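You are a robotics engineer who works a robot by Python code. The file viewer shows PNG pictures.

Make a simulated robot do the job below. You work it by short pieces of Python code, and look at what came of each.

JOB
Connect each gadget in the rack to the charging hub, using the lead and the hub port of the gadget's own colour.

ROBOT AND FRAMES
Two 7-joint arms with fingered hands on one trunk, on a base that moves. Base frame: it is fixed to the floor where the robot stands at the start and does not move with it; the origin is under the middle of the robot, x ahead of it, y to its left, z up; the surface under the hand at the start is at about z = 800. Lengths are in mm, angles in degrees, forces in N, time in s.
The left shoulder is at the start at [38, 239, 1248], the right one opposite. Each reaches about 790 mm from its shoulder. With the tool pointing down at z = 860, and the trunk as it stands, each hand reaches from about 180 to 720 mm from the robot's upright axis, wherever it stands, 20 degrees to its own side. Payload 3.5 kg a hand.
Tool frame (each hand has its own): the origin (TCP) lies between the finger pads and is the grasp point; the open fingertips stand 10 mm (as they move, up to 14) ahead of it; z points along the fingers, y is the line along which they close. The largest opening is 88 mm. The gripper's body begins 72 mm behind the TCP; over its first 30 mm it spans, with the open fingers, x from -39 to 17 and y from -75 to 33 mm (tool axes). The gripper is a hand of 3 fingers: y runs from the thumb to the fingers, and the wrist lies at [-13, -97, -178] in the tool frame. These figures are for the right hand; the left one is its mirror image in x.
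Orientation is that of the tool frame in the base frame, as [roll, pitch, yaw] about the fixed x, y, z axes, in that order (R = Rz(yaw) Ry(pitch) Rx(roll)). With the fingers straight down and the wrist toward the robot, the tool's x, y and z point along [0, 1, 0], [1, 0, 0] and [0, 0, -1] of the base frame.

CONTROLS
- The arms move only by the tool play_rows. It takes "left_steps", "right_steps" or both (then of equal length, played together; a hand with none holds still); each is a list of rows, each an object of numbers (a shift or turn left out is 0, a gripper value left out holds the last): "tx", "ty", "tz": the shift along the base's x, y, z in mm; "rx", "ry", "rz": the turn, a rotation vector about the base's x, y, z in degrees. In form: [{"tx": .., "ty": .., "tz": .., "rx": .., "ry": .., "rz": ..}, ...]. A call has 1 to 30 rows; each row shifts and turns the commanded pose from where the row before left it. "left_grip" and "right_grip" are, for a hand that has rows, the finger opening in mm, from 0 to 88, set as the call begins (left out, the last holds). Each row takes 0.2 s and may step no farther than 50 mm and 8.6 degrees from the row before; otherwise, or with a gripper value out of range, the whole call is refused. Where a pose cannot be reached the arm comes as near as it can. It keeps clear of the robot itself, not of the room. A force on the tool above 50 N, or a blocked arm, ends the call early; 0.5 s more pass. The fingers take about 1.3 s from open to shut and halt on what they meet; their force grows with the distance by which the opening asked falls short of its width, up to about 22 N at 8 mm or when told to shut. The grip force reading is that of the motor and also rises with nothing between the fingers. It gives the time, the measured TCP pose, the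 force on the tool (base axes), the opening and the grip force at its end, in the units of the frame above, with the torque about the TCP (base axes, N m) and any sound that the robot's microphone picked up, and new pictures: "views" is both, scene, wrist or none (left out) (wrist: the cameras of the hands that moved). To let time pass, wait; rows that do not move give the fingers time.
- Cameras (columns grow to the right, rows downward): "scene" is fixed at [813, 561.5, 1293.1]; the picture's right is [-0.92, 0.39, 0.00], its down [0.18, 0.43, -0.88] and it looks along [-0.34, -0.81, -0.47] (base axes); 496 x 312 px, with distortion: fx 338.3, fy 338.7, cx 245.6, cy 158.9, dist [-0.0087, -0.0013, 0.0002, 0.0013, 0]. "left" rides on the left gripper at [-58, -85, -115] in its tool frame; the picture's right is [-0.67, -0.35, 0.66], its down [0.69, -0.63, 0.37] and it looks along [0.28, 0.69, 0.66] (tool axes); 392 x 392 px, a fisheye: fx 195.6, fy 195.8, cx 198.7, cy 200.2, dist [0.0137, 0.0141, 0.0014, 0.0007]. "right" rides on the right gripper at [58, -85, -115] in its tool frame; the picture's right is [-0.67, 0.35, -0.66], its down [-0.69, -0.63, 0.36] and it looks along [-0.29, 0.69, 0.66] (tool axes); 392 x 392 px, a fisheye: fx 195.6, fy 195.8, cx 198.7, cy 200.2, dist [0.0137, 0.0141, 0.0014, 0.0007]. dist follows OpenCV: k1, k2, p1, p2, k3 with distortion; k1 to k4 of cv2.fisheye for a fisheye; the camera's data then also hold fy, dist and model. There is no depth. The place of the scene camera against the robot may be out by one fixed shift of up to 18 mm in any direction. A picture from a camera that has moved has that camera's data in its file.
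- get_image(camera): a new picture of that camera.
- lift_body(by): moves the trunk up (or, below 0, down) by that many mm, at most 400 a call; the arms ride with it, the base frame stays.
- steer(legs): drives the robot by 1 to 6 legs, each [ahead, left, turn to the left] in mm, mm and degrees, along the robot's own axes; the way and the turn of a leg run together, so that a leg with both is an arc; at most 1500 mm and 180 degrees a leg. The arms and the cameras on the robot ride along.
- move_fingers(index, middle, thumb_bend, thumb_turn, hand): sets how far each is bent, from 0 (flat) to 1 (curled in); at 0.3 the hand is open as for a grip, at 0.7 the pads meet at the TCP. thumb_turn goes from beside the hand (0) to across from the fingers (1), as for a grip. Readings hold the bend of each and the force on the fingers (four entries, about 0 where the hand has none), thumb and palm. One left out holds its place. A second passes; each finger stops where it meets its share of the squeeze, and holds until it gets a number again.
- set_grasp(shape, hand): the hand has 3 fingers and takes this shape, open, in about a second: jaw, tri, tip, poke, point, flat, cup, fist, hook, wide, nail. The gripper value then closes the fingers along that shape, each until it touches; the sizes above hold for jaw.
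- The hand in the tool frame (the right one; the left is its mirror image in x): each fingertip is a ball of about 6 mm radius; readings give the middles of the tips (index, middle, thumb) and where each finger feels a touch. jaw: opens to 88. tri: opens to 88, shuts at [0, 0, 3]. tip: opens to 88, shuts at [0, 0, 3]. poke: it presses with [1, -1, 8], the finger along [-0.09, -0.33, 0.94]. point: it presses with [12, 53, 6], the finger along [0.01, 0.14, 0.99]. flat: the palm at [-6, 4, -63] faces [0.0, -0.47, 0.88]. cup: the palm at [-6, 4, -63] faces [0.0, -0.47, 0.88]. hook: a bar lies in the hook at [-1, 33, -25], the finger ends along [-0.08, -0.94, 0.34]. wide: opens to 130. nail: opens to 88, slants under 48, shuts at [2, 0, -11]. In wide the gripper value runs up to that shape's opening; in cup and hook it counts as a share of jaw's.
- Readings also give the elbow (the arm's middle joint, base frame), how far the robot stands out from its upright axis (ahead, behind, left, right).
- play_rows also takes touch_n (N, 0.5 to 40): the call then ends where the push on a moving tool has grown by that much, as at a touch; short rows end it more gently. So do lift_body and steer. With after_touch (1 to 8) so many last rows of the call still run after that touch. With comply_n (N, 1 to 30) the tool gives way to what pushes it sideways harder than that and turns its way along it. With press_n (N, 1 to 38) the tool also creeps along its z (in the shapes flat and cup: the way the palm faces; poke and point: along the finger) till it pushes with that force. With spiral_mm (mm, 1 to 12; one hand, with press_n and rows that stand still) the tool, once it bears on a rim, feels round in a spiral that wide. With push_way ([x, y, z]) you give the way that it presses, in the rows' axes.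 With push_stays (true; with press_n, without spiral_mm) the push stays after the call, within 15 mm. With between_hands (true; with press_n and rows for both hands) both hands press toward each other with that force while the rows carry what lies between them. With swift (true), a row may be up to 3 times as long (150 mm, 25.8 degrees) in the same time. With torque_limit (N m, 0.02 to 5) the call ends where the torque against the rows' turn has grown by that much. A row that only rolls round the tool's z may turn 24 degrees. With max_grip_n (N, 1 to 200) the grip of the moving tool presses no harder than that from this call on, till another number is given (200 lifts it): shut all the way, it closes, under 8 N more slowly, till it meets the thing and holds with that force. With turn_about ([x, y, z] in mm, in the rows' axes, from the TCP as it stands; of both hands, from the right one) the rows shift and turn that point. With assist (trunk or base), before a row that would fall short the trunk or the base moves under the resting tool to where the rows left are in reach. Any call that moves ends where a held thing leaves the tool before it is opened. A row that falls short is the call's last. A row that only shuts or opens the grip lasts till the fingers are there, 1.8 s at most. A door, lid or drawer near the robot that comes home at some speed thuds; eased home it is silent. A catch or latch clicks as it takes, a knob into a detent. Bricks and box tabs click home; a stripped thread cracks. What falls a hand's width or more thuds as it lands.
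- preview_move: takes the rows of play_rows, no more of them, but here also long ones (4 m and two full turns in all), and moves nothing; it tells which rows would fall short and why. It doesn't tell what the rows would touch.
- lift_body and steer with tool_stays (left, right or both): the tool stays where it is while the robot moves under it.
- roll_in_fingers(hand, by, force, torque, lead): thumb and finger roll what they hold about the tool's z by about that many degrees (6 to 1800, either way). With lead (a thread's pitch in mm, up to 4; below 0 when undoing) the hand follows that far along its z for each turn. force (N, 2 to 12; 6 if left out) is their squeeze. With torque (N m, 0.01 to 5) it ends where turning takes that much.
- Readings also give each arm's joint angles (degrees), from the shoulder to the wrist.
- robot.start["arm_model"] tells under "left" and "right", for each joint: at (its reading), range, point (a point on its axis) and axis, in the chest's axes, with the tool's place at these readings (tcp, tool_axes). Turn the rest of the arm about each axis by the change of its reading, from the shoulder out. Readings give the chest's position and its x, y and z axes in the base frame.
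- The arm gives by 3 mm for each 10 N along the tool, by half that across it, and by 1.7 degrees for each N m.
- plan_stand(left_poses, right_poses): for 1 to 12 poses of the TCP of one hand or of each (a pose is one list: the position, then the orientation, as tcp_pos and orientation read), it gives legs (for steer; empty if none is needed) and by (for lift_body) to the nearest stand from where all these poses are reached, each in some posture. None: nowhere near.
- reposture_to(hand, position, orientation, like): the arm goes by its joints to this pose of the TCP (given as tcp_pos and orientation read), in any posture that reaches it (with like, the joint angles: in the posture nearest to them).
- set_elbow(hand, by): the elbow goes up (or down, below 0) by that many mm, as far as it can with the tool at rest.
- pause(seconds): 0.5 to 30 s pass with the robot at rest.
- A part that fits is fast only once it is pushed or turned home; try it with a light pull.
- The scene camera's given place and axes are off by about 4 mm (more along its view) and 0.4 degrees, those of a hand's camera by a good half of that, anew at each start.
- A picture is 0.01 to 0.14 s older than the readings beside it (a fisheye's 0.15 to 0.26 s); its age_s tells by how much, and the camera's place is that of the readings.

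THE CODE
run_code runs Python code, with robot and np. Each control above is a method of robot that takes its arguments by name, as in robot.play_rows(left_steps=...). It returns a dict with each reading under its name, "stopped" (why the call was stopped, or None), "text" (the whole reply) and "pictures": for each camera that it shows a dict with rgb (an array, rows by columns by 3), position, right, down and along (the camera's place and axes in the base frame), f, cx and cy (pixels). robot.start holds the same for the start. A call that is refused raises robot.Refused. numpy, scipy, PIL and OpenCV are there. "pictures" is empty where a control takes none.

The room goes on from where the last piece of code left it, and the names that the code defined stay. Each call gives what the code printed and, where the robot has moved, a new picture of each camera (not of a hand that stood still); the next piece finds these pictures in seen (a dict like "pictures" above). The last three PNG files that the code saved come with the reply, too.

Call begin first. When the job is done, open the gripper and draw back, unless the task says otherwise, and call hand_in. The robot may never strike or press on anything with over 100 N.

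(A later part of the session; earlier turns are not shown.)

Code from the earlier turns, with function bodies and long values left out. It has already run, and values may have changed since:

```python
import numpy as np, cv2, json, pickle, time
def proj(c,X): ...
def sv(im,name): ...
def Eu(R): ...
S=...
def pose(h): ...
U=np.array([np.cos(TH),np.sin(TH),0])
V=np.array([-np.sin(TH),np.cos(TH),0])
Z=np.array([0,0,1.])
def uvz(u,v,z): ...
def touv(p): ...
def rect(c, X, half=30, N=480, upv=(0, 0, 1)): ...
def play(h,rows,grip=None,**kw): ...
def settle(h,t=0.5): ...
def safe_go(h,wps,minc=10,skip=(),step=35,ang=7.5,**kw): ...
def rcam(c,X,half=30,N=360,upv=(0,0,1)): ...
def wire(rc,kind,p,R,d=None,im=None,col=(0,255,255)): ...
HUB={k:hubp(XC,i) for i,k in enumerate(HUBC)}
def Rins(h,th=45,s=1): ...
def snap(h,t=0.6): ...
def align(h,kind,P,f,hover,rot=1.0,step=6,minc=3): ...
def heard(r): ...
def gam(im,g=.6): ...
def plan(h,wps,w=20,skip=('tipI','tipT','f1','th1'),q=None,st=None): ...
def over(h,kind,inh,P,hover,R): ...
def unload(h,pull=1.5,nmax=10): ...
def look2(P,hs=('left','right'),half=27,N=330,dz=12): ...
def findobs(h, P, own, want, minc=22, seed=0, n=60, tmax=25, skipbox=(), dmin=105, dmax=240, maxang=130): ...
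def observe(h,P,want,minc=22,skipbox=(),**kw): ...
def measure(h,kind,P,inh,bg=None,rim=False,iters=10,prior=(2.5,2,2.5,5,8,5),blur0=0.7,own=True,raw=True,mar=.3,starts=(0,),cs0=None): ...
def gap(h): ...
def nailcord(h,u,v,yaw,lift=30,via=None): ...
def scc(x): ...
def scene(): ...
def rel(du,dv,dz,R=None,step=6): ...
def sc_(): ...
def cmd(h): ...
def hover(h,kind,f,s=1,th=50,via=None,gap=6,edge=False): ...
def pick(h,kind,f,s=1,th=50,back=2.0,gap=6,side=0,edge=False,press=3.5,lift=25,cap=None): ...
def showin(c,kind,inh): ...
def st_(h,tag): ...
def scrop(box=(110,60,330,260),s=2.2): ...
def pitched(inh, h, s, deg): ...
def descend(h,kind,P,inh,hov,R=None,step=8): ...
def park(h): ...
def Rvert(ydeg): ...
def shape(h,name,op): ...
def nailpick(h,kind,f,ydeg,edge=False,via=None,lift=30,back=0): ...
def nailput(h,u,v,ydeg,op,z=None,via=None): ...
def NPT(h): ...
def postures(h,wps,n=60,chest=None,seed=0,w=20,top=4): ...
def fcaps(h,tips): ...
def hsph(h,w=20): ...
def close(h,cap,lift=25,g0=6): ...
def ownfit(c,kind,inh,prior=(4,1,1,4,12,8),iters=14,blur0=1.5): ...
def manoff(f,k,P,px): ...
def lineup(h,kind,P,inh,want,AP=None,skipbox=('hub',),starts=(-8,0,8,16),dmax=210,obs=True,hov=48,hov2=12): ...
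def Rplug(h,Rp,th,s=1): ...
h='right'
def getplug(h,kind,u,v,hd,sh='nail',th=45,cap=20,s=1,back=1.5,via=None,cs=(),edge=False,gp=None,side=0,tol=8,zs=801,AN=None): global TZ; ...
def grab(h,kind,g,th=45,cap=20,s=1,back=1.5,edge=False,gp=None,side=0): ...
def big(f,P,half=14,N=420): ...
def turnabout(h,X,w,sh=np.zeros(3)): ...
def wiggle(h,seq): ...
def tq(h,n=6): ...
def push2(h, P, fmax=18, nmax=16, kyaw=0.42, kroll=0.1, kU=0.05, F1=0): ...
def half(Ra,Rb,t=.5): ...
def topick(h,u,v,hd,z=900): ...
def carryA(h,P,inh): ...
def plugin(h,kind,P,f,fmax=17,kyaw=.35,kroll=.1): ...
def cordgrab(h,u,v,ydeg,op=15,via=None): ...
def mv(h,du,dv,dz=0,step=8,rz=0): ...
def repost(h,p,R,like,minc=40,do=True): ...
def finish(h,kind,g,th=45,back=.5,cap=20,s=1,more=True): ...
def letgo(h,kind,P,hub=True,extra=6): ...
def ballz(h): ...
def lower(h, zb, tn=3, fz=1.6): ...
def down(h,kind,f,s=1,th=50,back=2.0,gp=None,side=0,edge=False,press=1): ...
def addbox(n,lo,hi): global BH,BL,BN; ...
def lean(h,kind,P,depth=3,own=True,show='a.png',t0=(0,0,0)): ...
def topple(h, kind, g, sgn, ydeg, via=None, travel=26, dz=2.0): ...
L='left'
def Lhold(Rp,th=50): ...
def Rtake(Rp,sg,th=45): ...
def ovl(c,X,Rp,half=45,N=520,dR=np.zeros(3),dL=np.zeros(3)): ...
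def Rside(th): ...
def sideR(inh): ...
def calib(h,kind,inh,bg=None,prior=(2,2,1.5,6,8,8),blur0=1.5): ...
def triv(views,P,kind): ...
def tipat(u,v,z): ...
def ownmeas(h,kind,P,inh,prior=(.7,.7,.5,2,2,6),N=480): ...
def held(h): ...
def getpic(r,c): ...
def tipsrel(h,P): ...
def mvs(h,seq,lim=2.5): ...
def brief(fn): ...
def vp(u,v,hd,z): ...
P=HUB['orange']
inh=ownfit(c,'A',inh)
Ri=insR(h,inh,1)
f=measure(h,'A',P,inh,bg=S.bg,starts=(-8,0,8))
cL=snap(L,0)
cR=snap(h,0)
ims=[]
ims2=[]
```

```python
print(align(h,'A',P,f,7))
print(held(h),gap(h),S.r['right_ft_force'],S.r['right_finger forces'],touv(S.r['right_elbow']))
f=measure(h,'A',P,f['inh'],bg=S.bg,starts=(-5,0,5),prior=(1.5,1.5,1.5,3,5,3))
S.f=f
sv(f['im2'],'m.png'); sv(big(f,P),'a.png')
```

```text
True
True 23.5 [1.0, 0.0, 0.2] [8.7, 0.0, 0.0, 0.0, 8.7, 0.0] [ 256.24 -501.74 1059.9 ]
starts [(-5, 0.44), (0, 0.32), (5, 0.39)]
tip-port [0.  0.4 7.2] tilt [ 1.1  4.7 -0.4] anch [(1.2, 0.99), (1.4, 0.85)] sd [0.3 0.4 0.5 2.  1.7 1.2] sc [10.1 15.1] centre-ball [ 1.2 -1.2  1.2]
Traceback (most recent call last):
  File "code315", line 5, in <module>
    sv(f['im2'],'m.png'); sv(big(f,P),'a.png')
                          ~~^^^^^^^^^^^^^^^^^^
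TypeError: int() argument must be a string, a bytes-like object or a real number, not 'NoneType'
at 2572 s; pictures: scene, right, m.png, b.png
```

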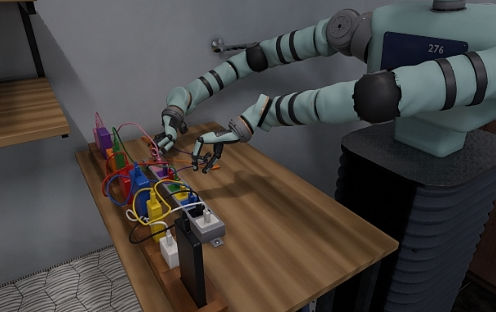

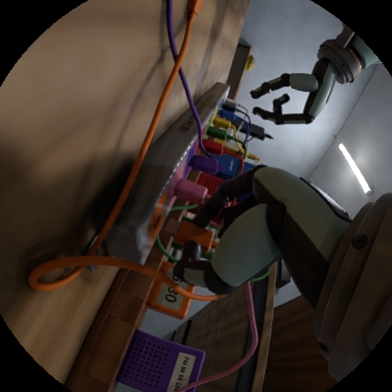

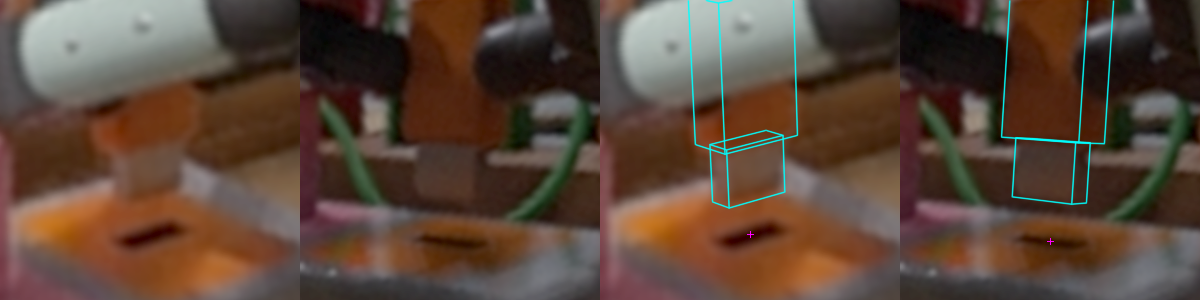

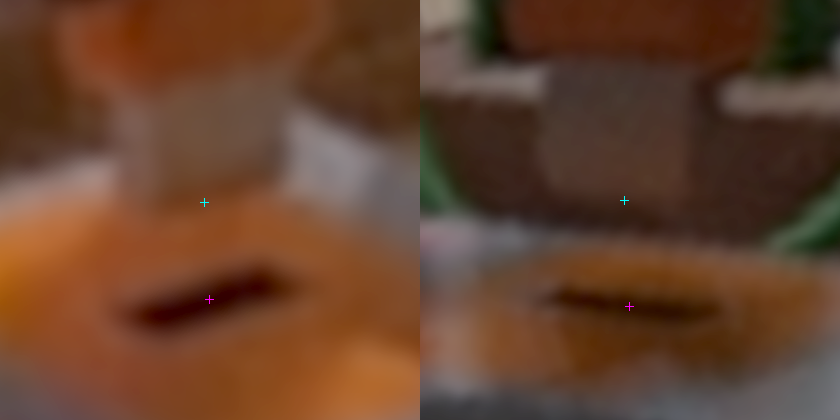

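```python
pc,Rc=cmd(h)
plan(h,[(pc-Z*17,Rc)])
S.fw=U
ok=plugin(h,'A',P,f,kyaw=0.2,kroll=0.1,fmax=16)
print(ok,gap(h),S.r['right_finger forces'],S.r['right_ft_force'])
sv(look2(P),'a.png')
```

```text
[ 33  67 -42  65 -30  46   2] 0.0 (18.2, 'th2', 'hub') el [ 261. -496. 1049.]
every row is in reach
1.5:1(1,-0)g10,w25 0.5:0(1,-1)g10,w25 -0.5:1(-0,-1)g12,w25 -1.5:2(-1,-2)g11,w24 -2.5:2(1,-0)g10,w24 -3.5:2(-0,-1)g20,w24 -4.5:3(0,-2)g21,w24 -5.5:4(0,-0)g21,w24 -6.5:6(1,-1)g22,w24
1:7(-0,-1)T30,w24 2:6(-0,-0)T70,w24 3:8(-1,-2)T90,w24 4:10(0,-1)T70,w24 5:12(-2,-3)T150,w24 6:13(-1,-3)T120,w24 7:13(-2,-3)T120,w24 8:10(-4,-1)T90,w24 9:12(-2,-3)T100,w24 heard: snap 10:13(-2,-1)T70,w24
True 23.6 [26.3, 0.0, 0.0, 0.1, 21.1, 0.1] [-2.8, -1.5, 13.2]
at 2589 s; pictures: scene, right, a.png
```

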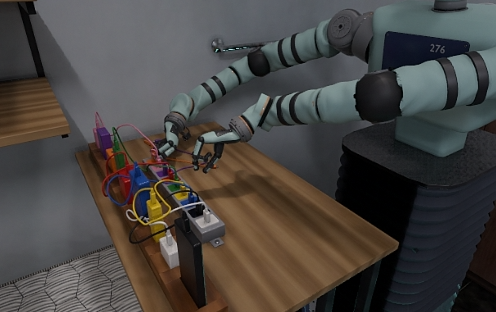

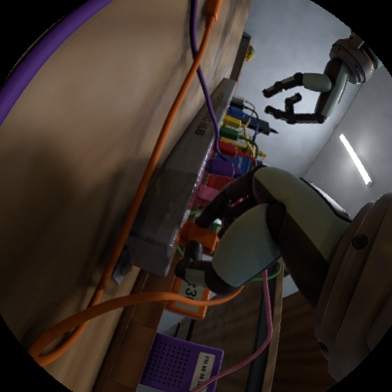

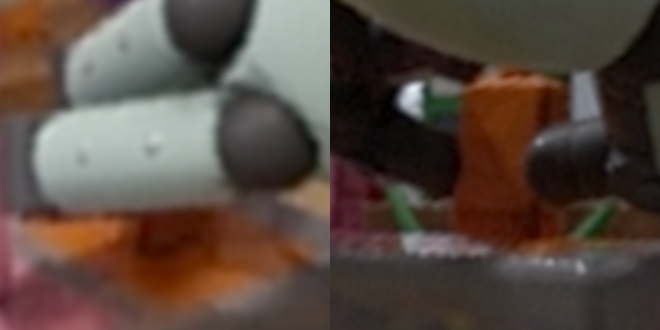

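```python
brief(letgo)
letgo(h,'A',P,hub=True,extra=5)
cR=snap(h)
sv(gam(rect(cR,P+Z*15,70,600),0.7),'a.png'); sv(scrop(),'b.png')
print(touv(pose(h)[0]),touv(pose(L)[0]))
```

```text
letgo (h, kind, P, hub=True, extra=6) : unload ('h', 'hub') to_bool JF 2 J -2.5 ('pull',) C2 ; hub to_bool JF V unary_negative 0.4 * S .sg * J V 0 * =>d; play h dict d 0 [] d 1 [] ('tx', 'ty') C2 L1 4 * DIM kind [] 'W' [] extra + ('grip',) C3 ; st_ h 'open' C2 ; mv h -14 0 8 4 ('step',) C5 ; mv h -20 0 22 8 ('step',) C5 ; sv look2 P C1 'a.png' C2 ; print park other h C1 C1 C1 ; return_const 

unload 10.1 9.7 7.0 6.4 4.4 1.8 -1.4 -3.4
  open gap 33.9 ff 3.2 0.1 Fz -0.5 ballz [45.6, 40.2] 
True
[ 636.74 -427.42  870.2 ] [ 540.38  168.58 1037.7 ]
at 2604 s; pictures: scene, right, left, a.png, b.png
```

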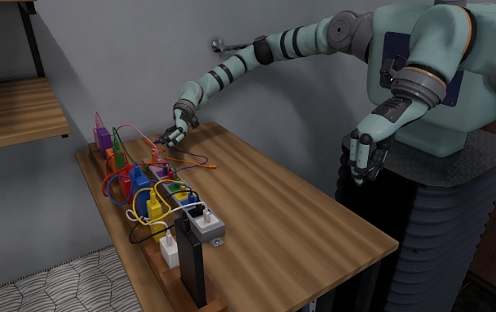

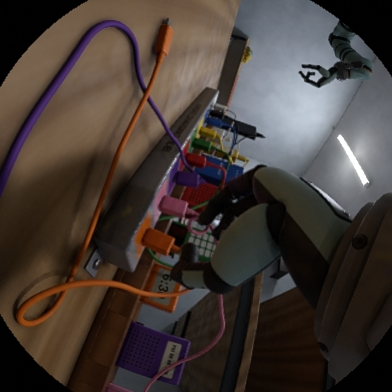

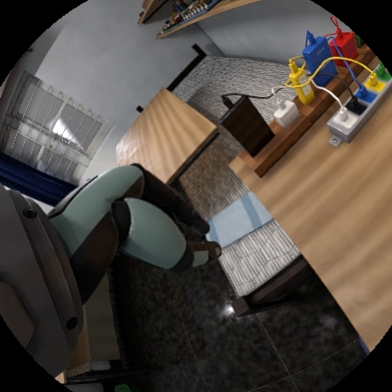

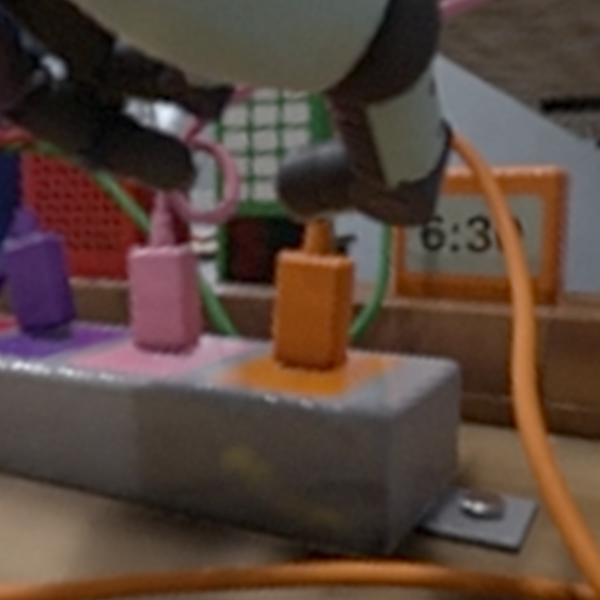

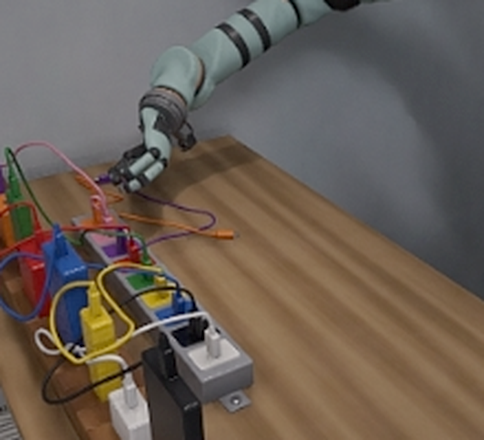

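```python
ims=[]
for k in ('purple','pink','orange'):
    rc=rcam(cR,HUB[k]+Z*12,26,400); rc['rgb']=gam(rc['rgb'],0.6); ims.append(rc['rgb'])
sv(np.hstack(ims),'a.png')
ims=[]
for k in ('green','red','purple','pink'):
    rc=rcam(S.bg,HUB[k]+Z*12,26,300); rc['rgb']=gam(rc['rgb'],0.7); ims.append(rc['rgb'])
sv(np.hstack(ims),'b.png')
print({k:np.round(touv(v)) for k,v in HUB.items()})
```

```text
{'white': array([ 659., -105.,  832.]), 'black': array([ 659., -145.,  832.]), 'blue': array([ 659., -185.,  832.]), 'yellow': array([ 659., -225.,  832.]), 'green': array([ 659., -265.,  832.]), 'red': array([ 660., -305.,  832.]), 'purple': array([ 660., -345.,  832.]), 'pink': array([ 660., -385.,  832.]), 'orange': array([ 660., -425.,  832.])}
at 2604 s; pictures: a.png, b.png
```

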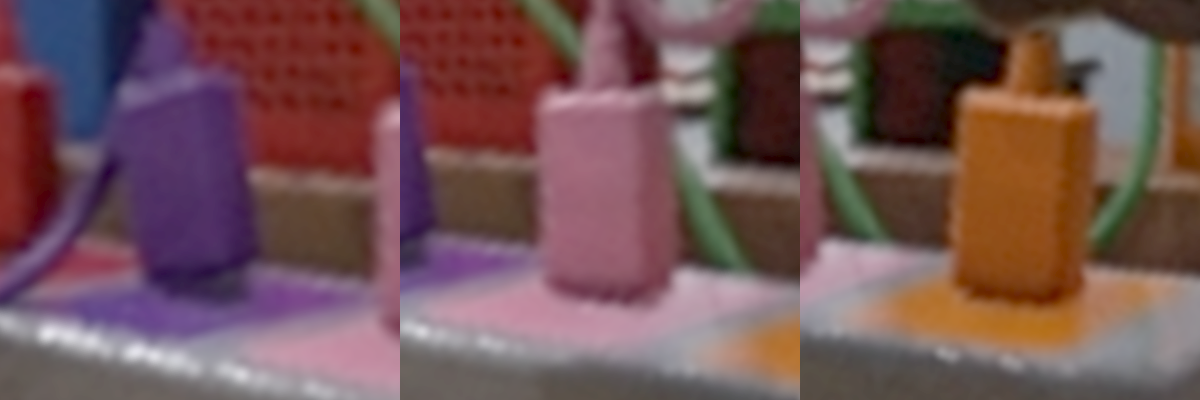

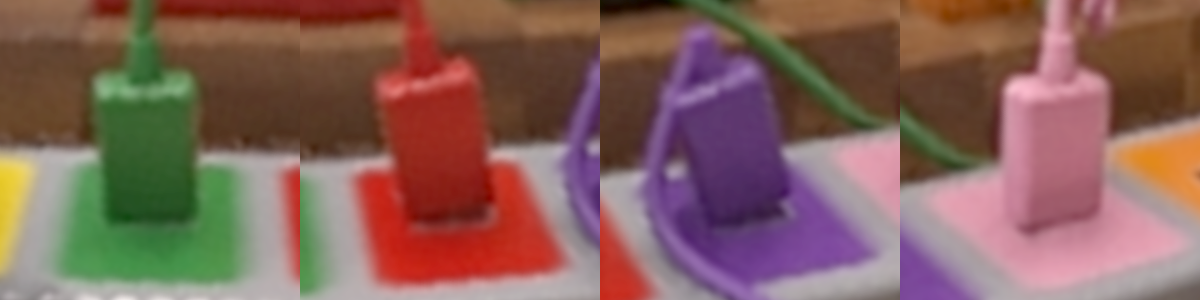

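```python
mv(h,-30,0,30,step=12); mv(h,-40,-20,50,step=20)
S.el=(.12,.3)
shots={}
for k,want in (('red',(-.95,.1,.22)),('blue',(-.95,.1,.22))):
    print(observe(L,HUB[k]+Z*8,want,skipbox=('hub',),dmax=190))
    shots[k]=snap(L)
names=['white','black','blue','yellow','green','red','purple','pink','orange']
def strip(c,ks,D=HUB,half=24,N=280,dz=12):
    out=[]
    for k in ks:
        rc=rcam(c,D[k]+Z*dz,half,N); out.append(gam(rc['rgb'],0.65))
    return np.hstack(out)
sv(np.vstack([strip(shots['blue'],names[:5]),strip(shots['red'],names[4:])]),'a.png')
```

```text
view left True of 60 D 178 dir [-0.94  0.3   0.13] tcp [ 627. -230.  943.] (52.3, 'cam', 'table')
True
view left True of 61 D 134 dir [-0.88  0.41  0.22] tcp [ 665. -131.  972.] (58.8, 'cam', 'table')
True
at 2614 s; pictures: scene, right, left, a.png
```

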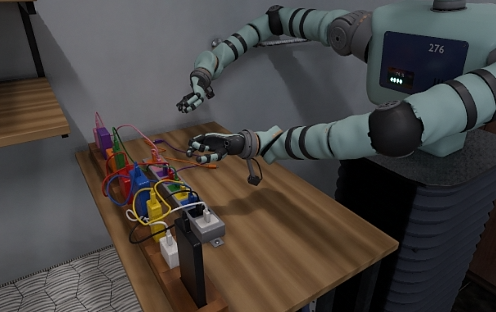

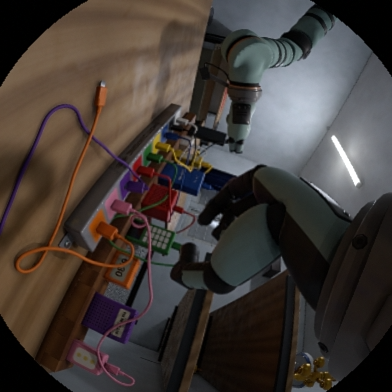

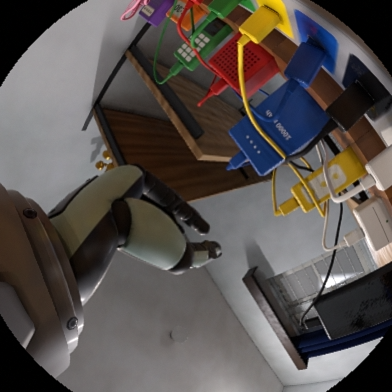

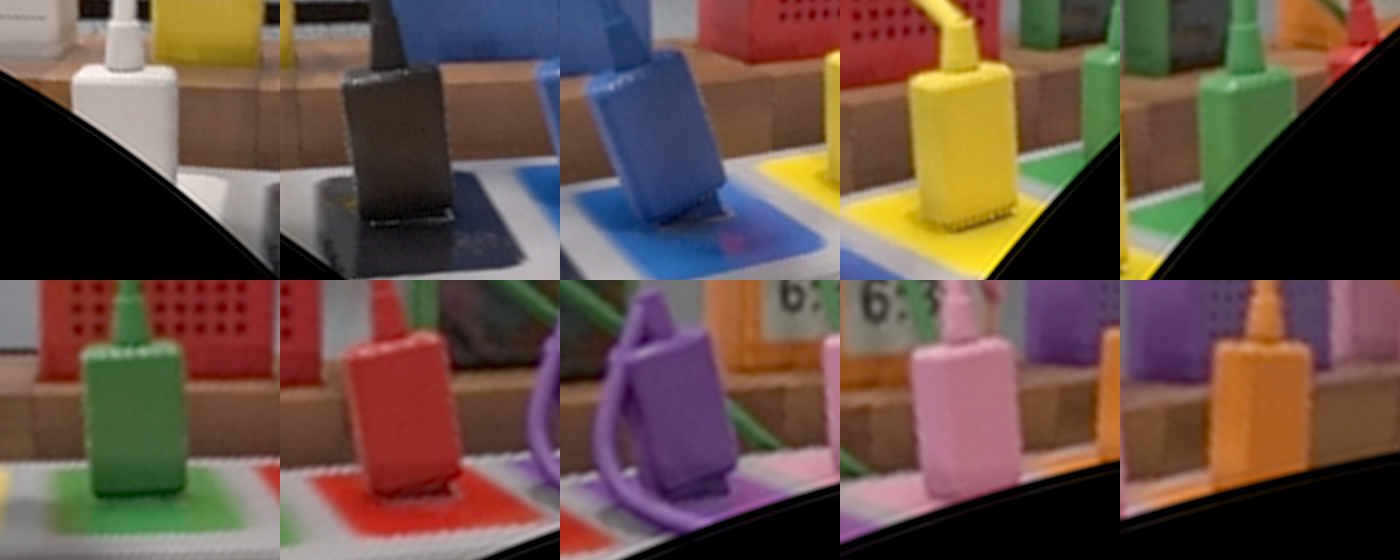

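```python
brief(fcaps); brief(findobs); brief(push2); brief(unload)
```

```text
fcaps (h, tips) : np .array tips float C2 unpack_sequence =>('I', 'M'); =>('T', 'h'); 'right' bool(==) JF 1 J -1 =>sx; ('M', 'M') L0 (0, 5, 15) list_extend + 8 T3 M L0 (0, 5, 15) list_extend + np .array -9 sx * 34 -25 L3 C1 8 T3 L2 =>rest; T 2 [] -5 bool(<) JF T L0 (0, -19, -3) list_extend + =>T2; np .array 0 T 1 [] 0.6 * 25 - -47 L3 C1 =>('T3', 'I'); L0 (0, 14, -7) list_extend + =>I2; np .array 3 sx * I 1 [] 0.6 * 33 + -32 L3 C1 =>I3; ('rest', 'T') T2 6.3 T3 ('T2', 'T2') 8.5 T3 ('T2', 'T3') 8.5 T3 T3 np .array L0 (0, -30, -70.0) list_extend C1 19 T3 ('I', 'I2') 6.3 T3 ('I2', 'I3') 7 T3 I3 np .array 4 sx * 34 -70.0 L3 C1 10 T3 L7 + RET; T L0 (0, -7, -17) list_extend + =>T2; np .array 0 T 1 [] 0.6 * 19 - -45 L3 C1 =>('T3', 'I'); 1 sx * 8 -15 L3 + =>I2; np .array 3 sx * I 1 [] 0.6 * 25 + -30 L3 C1 =>I3; ('rest', 'T') T2 6.3 T3 T L0 (0, -2, 3) list_extend + T L0 (0, -2, 5) list_extend + 3 T3 I L0 (0, 2, 3) list_extend + I L0 (0, 2, 5) list_extend + 3 T3 ('T2', 'T3') 8.5 T3 T3 np .array L0 (0, -30, -70.0) list_extend C1 19 T3 ('I', 'I2') 6.3 T3 ('I2', 'I3') 7 T3 I3 np .array 4 sx * 34 -70.0 L3 C1 10 T3 L8 + RET; 

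findobs (h, P, own, want, minc=22, seed=0, n=60, tmax=25, skipbox=(), dmin=105, dmax=240, maxang=130) : np .random .default_rng seed C1 =>rng; toolcam h C1 =>tc; np .array S .r h '_joint angles' + [] C1 =>q0; pose h C1 unpack_sequence =>p0; =>R0; L0 =>out; other h C1 =>o; S .r h '_width' + [] =>w; body o S .r o '_joint angles' + [] S .r o '_width' + [] pose o C1 ('PT',) C4 unpack_sequence =>n2; =>C2; =>r2; enumerate n2 C1 get_iter i x swap L0 swap get_iter for_iter unpack_sequence =>i; =>x; x ('tipI', 'tipT') contains_op JT J i list_append J end_for ; =>keep; =>i; =>x; C2 keep [] r2 keep [] T2 =>sh; np .vstack C2 C2 Z 35 * - L2 C1 =>C3; np .r_ r2 r2 T2 [] =>r3; hsph h w C2 unpack_sequence =>n_; =>A; P Z 12 * + =>X; time .time C0 =>t0; np .array S .r 'chest position' [] C1 =>ch; fk ('h', 'q0') C2 2 [] 1 [] =>sho; len out C1 n bool(<) JF time .time C0 t0 - tmax bool(<) JF unit ('want', 'rng') .normal 3 ('size',) C1 0.3 * + C1 =>dv; rng .uniform ('dmin', 'dmax') C2 =>D; S .el 0 [] dv 2 [] swap copy bool(<) JF S .el 1 [] bool(<) JT J ; J X dv D * + =>c; los c P Z 2 * + sh 0 [] Z 22 * - sh 1 [] T2 skipbox C4 to_bool JF los c P Z 28 * + sh skipbox C4 to_bool JT J range 12 C1 get_iter for_iter =>k; rng .uniform 30 362 2 C3 =>uv; freepix h uv C2 to_bool JT J ray tc uv C2 =>d; rv dv unary_negative rng .uniform -180 180 C2 * C1 Rot .align_vectors dv unary_negative L1 d L1 C2 0 [] .as_matrix C0 @ =>R; c R tc 'position' [] @ - =>p; np .degrees Rot .from_matrix R R0 .T @ C1 .magnitude C0 C1 =>ang; ang maxang bool(>) JF J A None None S2 None 3 S2 T2 [] R .T @ p + =>Cw; Cw MUV .T @ =>C; np .linalg .norm Cw 11 [] sho - C1 580 bool(>) JF J np .linalg .norm np .maximum np .maximum BL None [] C None None S2 None T2 [] - C None None S2 None T2 [] BH None [] - C2 0 C2 2 ('axis',) C2 A None None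 S2 3 T2 [] None None S2 None T2 [] - =>Dd; Dd .min C0 minc bool(<) JF J np .linalg .norm Cw None None S2 None T2 [] C3 None [] - 2 ('axis',) C2 A None None S2 3 T2 [] None None S2 None T2 [] - r3 None [] - .min C0 minc bool(<) JF J np .any C None None S2 0 T2 [] A None None S2 3 T2 [] + 635 > C None None S2 1 T2 [] A None None S2 3 T2 [] - S .vmax < & C None None S2 1 T2 [] A None None S2 3 T2 [] + S .vmin > & C None None S2 2 T2 [] A None None S2 3 T2 [] - S .zcab < & C1 to_bool JF J ik h p R q0 25 ('it',) C5 unpack_sequence =>q; =>e; e 1 bool(>) JT q 3 [] 25 bool(<) JF J clear h q w p R T2 ('PT',) C4 =>cl; cl 0 [] minc bool(<) JF J np .abs q q0 - C1 .sum C0 0.06 * ang 0.08 * + D 0.3 * + np .degrees np .arccos min 1 dv want @ C2 C1 C1 0.6 * + min cl 0 [] 50 C2 0.4 * - np .hypot uv 0 [] 198 - uv 1 [] 200 - C2 0.03 * + =>cost; out .append cost p R q cl D dv T7 C1 ; J end_for ; len out C1 n bool(<) JF time .time C0 t0 - tmax bool(<) JF J out .sort <code> make_function ('key',) C1 ; out RET; swap ; swap =>x; =>i; reraise 

push2 (h, P, fmax=18, nmax=16, kyaw=0.42, kroll=0.1, kU=0.05, F1=0) : L0 =>('log', 'F1'); =>done; False =>snap_; touv S .r h '_ft_force' + [] C1 S .F0 - =>F; S .sg =>sg; range nmax C1 get_iter for_iter =>i; max 0 min F 2 [] 1.3 + 14 C2 done - C2 =>('d', 'done'); d += =>done; cmd h C1 unpack_sequence =>p; =>R; Z unary_negative kyaw * S .fw kroll * + d * sg * =>w; rv w C1 =>D; P Z 3 * - =>X; X D p X - @ + S .fw kU * d * + Z - p - =>t; play h dict t 0 [] t 1 [] t 2 [] w 0 [] w 1 [] w 2 [] ('tx', 'ty', 'tz', 'rx', 'ry', 'rz') C6 'tx' 0 M1 'tx' 0 M1 L3 C2 =>r; touv r h '_ft_force' + [] C1 S .F0 - =>F; heard r C1 =>hd; S copy .hgt 1 -= swap =>hgt; log .append '%d:%.0f(%.0f,%.0f)T%.0f,w%.0f%s' i 1 + F 2 [] F 0 [] F 1 [] r h '_wrist_torque' + [] 2 [] 1000 * gap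 h C1 hd to_bool JF ' ' hd 0 [] + J '' T7 % C1 ; r 'stopped' [] to_bool JF log .append r 'stopped' [] C1 ; ; J snap_ to_bool JT held h C1 to_bool JT ; J hd to_bool JF 'snap' hd 0 [] contains_op JF True =>snap_; F 2 [] fmax bool(>) JT J snap_ to_bool JF J ; J end_for ; print ' ' .join log C1 C1 ; snap_ RET; 

unload (h, pull=1.5, nmax=10) : L0 =>log; range nmax C1 get_iter for_iter =>i; touv S .r h '_ft_force' + [] C1 S .F0 - =>F; U F 0 [] * V F 1 [] * + 0.05 * =>d; play h dict d 0 [] d 1 [] 1.0 ('tx', 'ty', 'tz') C3 'tx' 0 M1 'tx' 0 M1 L3 C2 =>r; touv ('r', 'h') '_ft_force' + [] C1 S .F0 - =>('F', 'log'); .append '%.1f%s' F 2 [] heard r C1 to_bool JF ' ' heard r C1 0 [] + J '' T2 % C1 ; F 2 [] pull unary_negative bool(<) JT J ; J end_for ; print 'unload' ' ' .join log C1 C2 ; pull 0 bool(>) JF play h dict -1.5 ('tz',) C1 'tx' 0 M1 L2 C2 ; return_const return_const
at 2614 s; pictures: none, as the robot has not moved
```

```python
print(safe_go(L,[(pose(L)[0]-U*80+Z*40,pose(L)[1])],minc=10))
print(park(L))
shape(h,'tip',24)
print(S.r['right_fingertips'],NPT(h))
Rh=Rins(h,45,1)
def pinchpt(h):
    p,R=pose(h); T=np.array(S.r[h+'_fingertips']); return p+R@((T[0]+T[2])/2)
def tgt(X,R):
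    T=np.array(S.r[h+'_fingertips']); return X-R@((T[0]+T[2])/2)
P=HUB['blue']
wp=[(uvz(570,-350,950),Rh),(tgt(P-U*60+V*5+Z*70,Rh),Rh),(tgt(P-U*32+V*5+Z*32,Rh),Rh)]
plan(h,wp+[(tgt(P+V*5+Z*12,Rh),Rh)])
print(safe_go(h,wp,minc=10,step=25))
c=snap(h)
sv(gam(rect(c,P+Z*20,50,700),0.6),'a.png')
```

```text
True
True
[[0.0, 17.5, 3.1], [-7.3, -2.1, -38.9], [-0.5, -18.1, 2.4]] [ 0.  -0.6  3.2]
[ 37  98 -50 110 -40  25  49] 0.1 (29.4, 'fore0.50', 'bar') el [ 203. -532. 1198.]
[  59   74  -70  116 -136   23  146] 0.3 (66.2, 'fore1.00', 'bar') el [ 310. -489. 1129.]
[  60   68  -75  106 -132   17  143] 0.1 (50.8, 'f2', 'hub') el [ 329. -472. 1111.]
[  67   63  -84   96 -121    9  138] 0.2 (24.2, 'f2', 'hub') el [ 355. -450. 1115.]
every row is in reach
True
at 2627 s; pictures: scene, right, left, a.png
```

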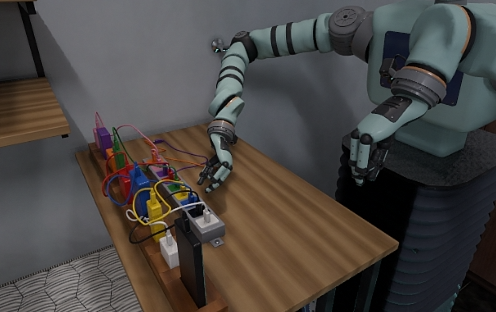

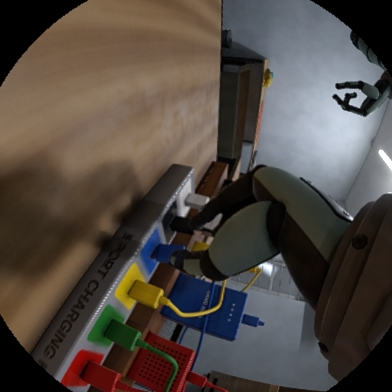

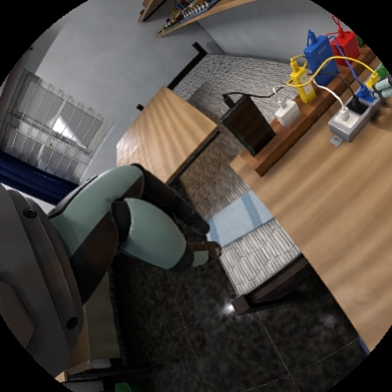

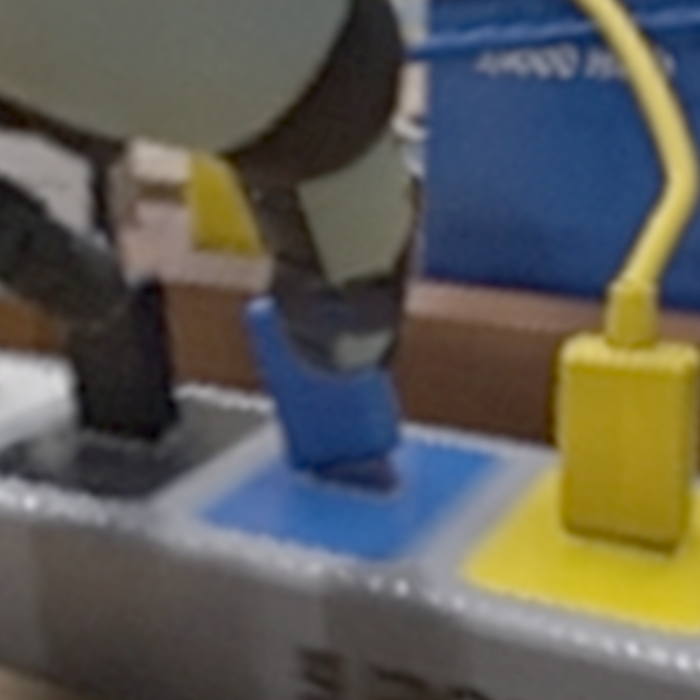

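```python
print(S.r['right_joint angles'],touv(S.r['right_elbow']))
S.el=(.2,.5)
print(observe(L,P+Z*5,(-.6,.72,.33),skipbox=('hub',),dmax=220))
sv(look2(P,half=40,N=560,dz=20),'a.png')
```

```text
[57.2, 68.1, -70.0, 107.5, -131.6, 20.1, 138.8] [ 323.22 -475.86 1104.3 ]
view left True of 60 D 161 dir [-0.59  0.72  0.36] tcp [ 684. -143.  968.] (45.7, 'palm', 'o:palm')
True
at 2631 s; pictures: scene, left, a.png
```

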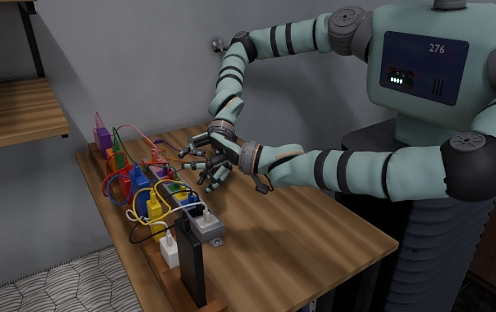

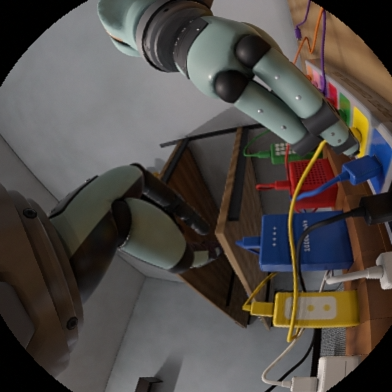

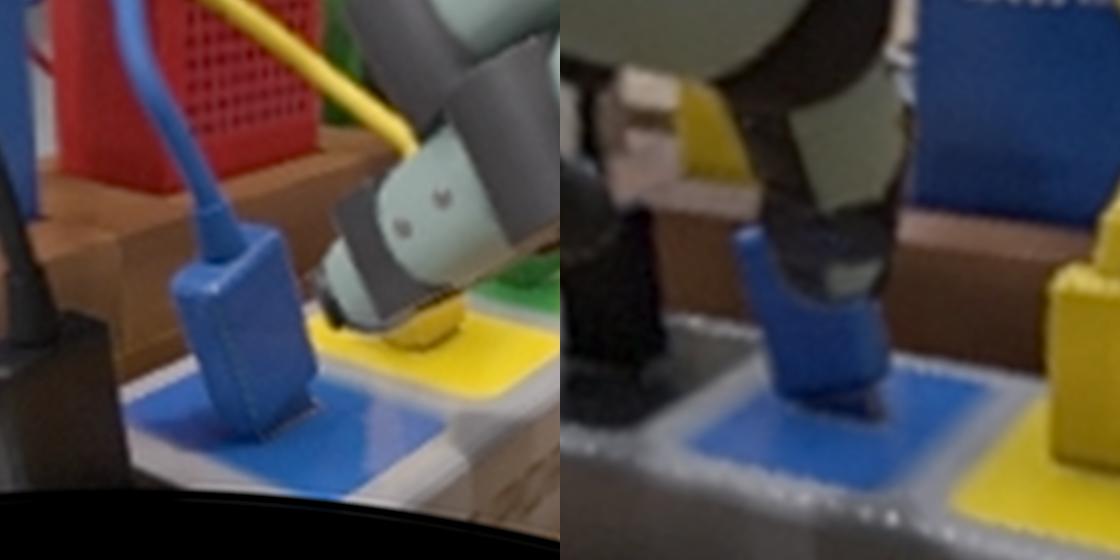

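```python
print(safe_go(h,[(tgt(P-U*16+V*5+Z*20,Rh),Rh),(tgt(P+V*5+Z*17,Rh),Rh)],minc=5,step=4,touch_n=3))
settle(h,0.6)
print(tipsrel(h,P),S.r['right_finger forces'],S.r['right_ft_force'])
def ballov(P,half=30,N=560,dz=15):
    out=[]
    for k,hh in enumerate((L,h)):
        c=snap(hh,0)
        rc=rcam(c,P+Z*dz,half,N); im=gam(rc['rgb'],0.65).copy()
        p,R=pose(h); T=np.array(S.r[h+'_fingertips'])
        for t in (T[0],T[2]):
            X=p+R@t; uv=proj(rc,X); rr=6*rc['f']/np.dot(X-rc['position'],rc['along'])
            cv2.circle(im,(int(uv[0]),int(uv[1])),int(rr),(0,255,255),1)
        uv=proj(rc,P); cv2.drawMarker(im,(int(uv[0]),int(uv[1])),(255,0,255),0,11)
        out.append(im)
    return np.hstack(out)
sv(ballov(P),'a.png')
```

```text
True
[array([ 1.6, 22.3, 18.5]), array([  1.2, -13.3,  19.4])] [0.7, 0.1, 0.0, 0.0, 0.1, 0.0] [-0.7, -1.0, -0.1]
at 2635 s; pictures: scene, right, a.png
```

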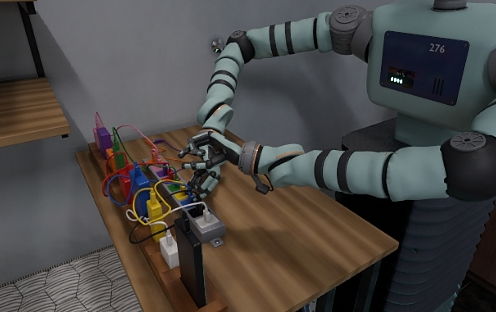

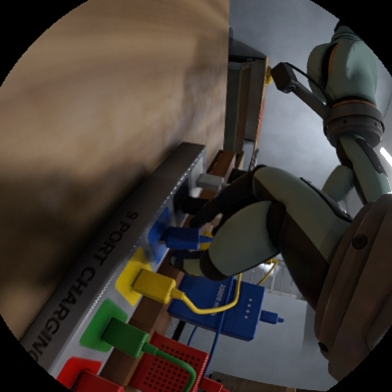

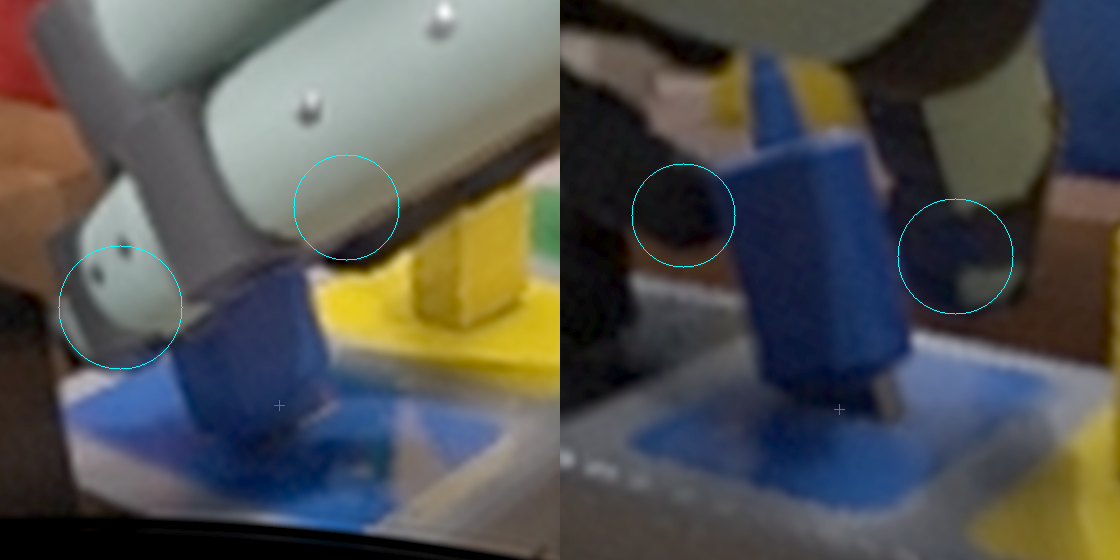

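```python
def mid(h,P): 
    a,b=tipsrel(h,P); return (a+b)/2
S.F0=touv(np.array([0,0,0.]))
mv(h,-1.2,0,-2.5)
for i in range(4):
    mv(h,0,-1.5,0); settle(h,0.5)
    print(np.round(mid(h,P),1),S.r['right_finger forces'],np.round(touv(S.r['right_ft_force']),1))
sv(ballov(P),'a.png')
```

```text
[-1.   3.5 16.2] [0.0, 0.0, 0.0, 0.0, 0.1, 0.1] [-0.3 -0.1  0.1]
[-0.5  0.9 15.8] [0.5, 0.0, 0.0, 0.1, 0.0, 0.1] [-0.5  1.  -0.3]
[-1.4 -1.3 16.4] [1.1, 0.0, 0.0, 0.1, 0.0, 0.0] [ 0.4  0.8 -1.5]
[ 0.  -0.2 15.8] [0.5, 0.0, 0.0, 0.1, 0.0, 0.0] [-0.1  0.3  0.2]
at 2640 s; pictures: scene, right, a.png
```

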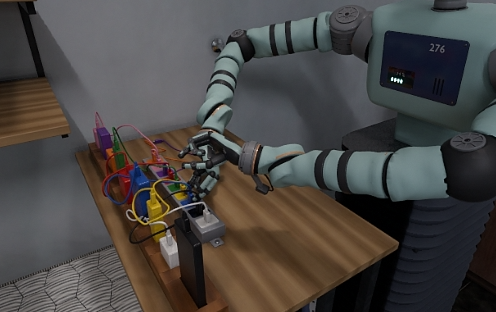

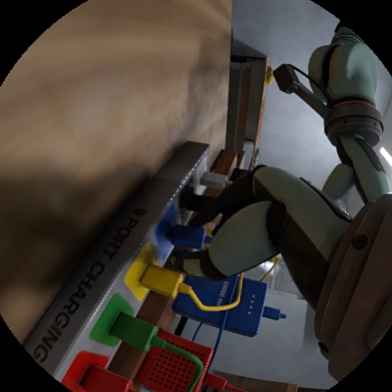

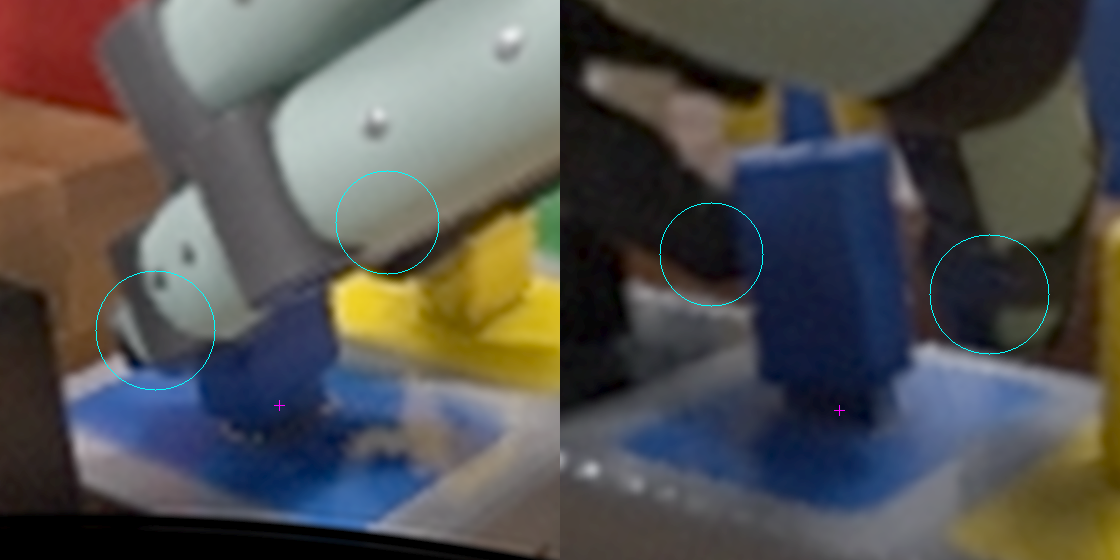

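```python
def softclose(h,P):
    play(h,[{}]*1,grip=0,max_grip_n=7); settle(h,0.6)
    print('soft',tipsrel(h,P),gap(h),S.r[h+'_finger forces'],np.round(touv(S.r[h+'_ft_force']),1))
def hardclose(h,P):
    play(h,[{}]*1,grip=0,max_grip_n=200); settle(h,0.6)
    print('hard',tipsrel(h,P),gap(h),S.r[h+'_finger forces'],np.round(touv(S.r[h+'_ft_force']),1))
softclose(h,P)
sv(ballov(P),'a.png')
```

```text
soft [array([ 0.1, 16.5, 14.7]), array([-2.2, -9.7, 16.2])] 26.2 [7.2, 0.0, 0.0, 0.1, 6.7, 0.0] [0.2 0.2 0.2]
at 2642 s; pictures: scene, right, a.png
```

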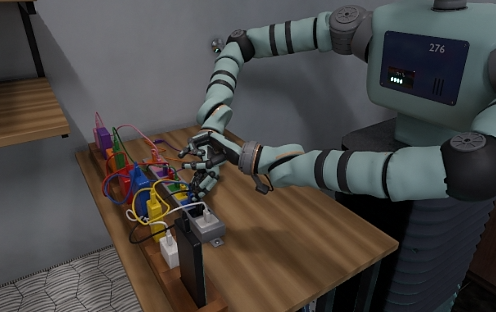

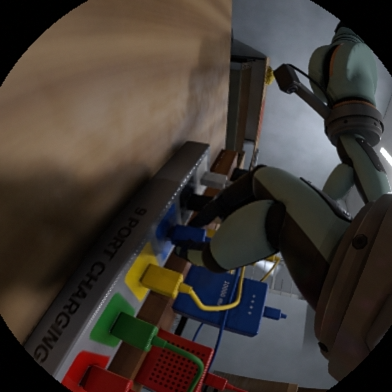

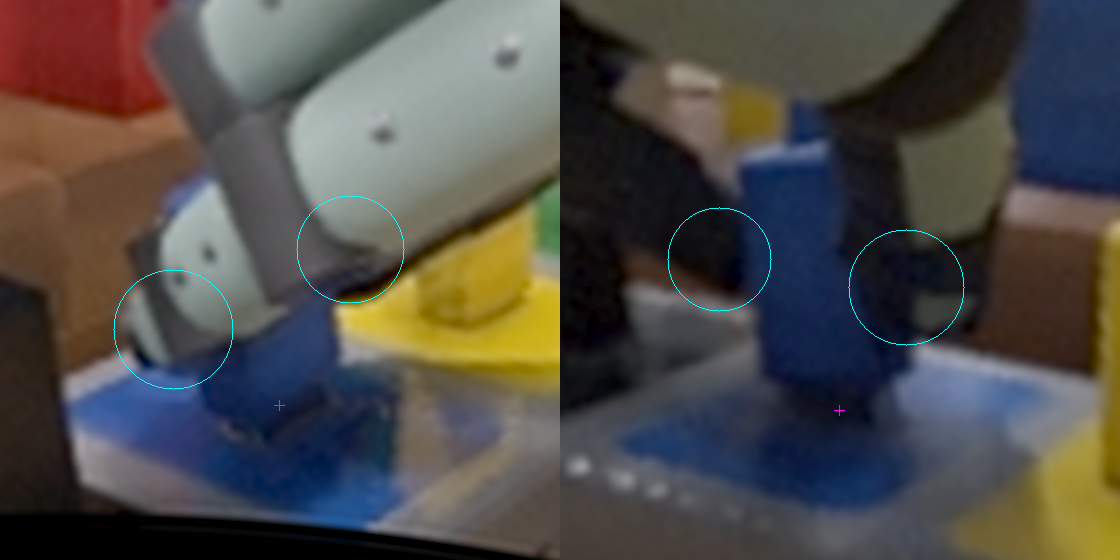

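```python
hardclose(h,P)
mv(h,0,-1.2,0); settle(h,0.6); print(mid(h,P),np.round(touv(S.r[h+'_ft_force']),1))
S.fw=U; S.hgt=0
ok=push2(h,P,fmax=15,nmax=11,kyaw=0.1,kroll=0.05,kU=0.04)
print(ok,tipsrel(h,P))
sv(ballov(P),'a.png')
```

```text
hard [array([-1.3, 14.7, 15. ]), array([-0.5, -7.8, 15.7])] 22.5 [21.1, 0.0, 0.0, 0.1, 20.3, 0.1] [-0.   0.5  0.6]
[-1.6   1.85 15.05] [ 0.2  2.1 -0.3]
1:2(-0,2)T30,w22 2:4(-0,1)T0,w22 3:4(-0,1)T0,w22 4:5(-0,0)T0,w23 5:7(-0,2)T20,w23 6:8(1,0)T20,w23 7:8(1,1)T0,w23 8:9(0,0)T20,w23 9:12(-2,-1)T50,w23 10:13(-0,-2)T-30,w23 11:14(-2,-3)T-20,w23
False [array([-0.5, 13.4,  9.8]), array([-0.6, -9.8, 11.4])]
at 2653 s; pictures: scene, right, a.png
```

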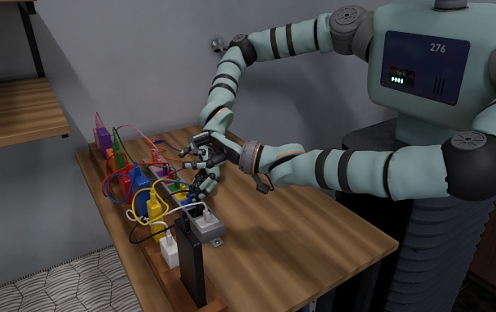

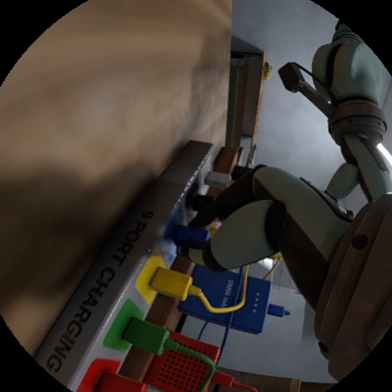

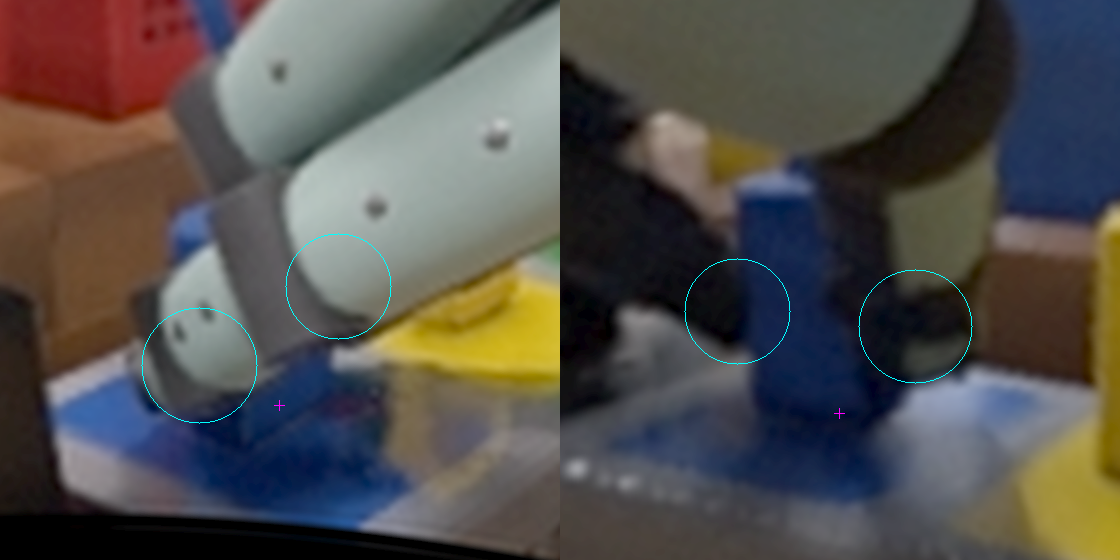

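```python
r=play(h,[dict(zip(('tx','ty','tz'),-V*0.7-U*0.3))]+[{}]*2); print(heard(r),np.round(touv(S.r[h+'_ft_force']),1))
ok=push2(h,P,fmax=18,nmax=4,kyaw=0.1,kroll=0.05,kU=0.0,F1=14)
print(ok,tipsrel(h,P))
sv(ballov(P,half=22,dz=10),'a.png')
```

```text
[] [-1.5 -1.4 14.1]
1:13(0,-1)T10,w23 2:14(-0,-1)T-10,w23 3:16(-1,-2)T-40,w23 4:16(1,-2)T-30,w22
False [array([-0.4, 11.7,  7.2]), array([ -1.4, -10.7,   8.1])]
at 2656 s; pictures: scene, a.png
```

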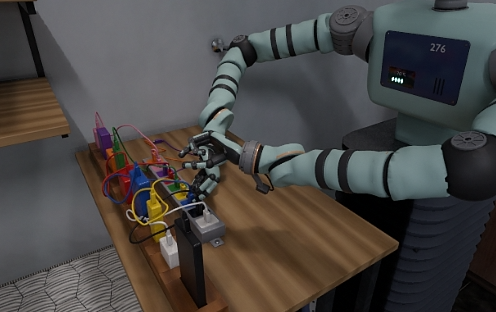

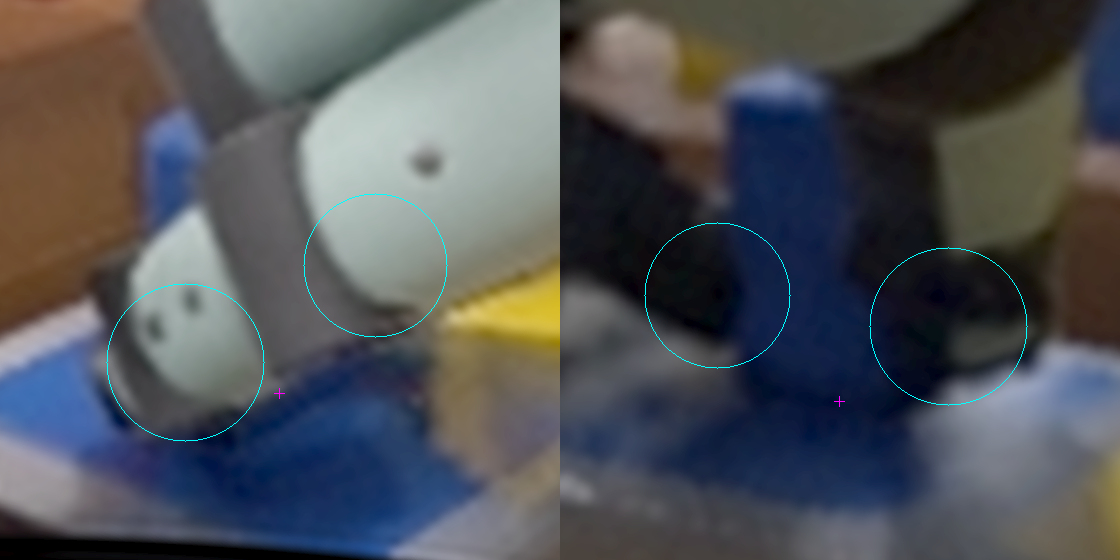

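```python
unload(h,pull=3.0,nmax=14)
print(tipsrel(h,P),np.round(touv(S.r[h+'_ft_force']),1))
sv(ballov(P,half=22,dz=10),'a.png')
```

```text
unload 14.1 12.1 11.2 10.0 8.0 5.9 5.6 2.0 1.1 0.1 -0.1 -3.3
[array([-0.7, 11. , 12.2]), array([ -2.3, -11.3,  12.4])] [ 0.6 -0.3 -0.7]
at 2667 s; pictures: scene, right, a.png
```

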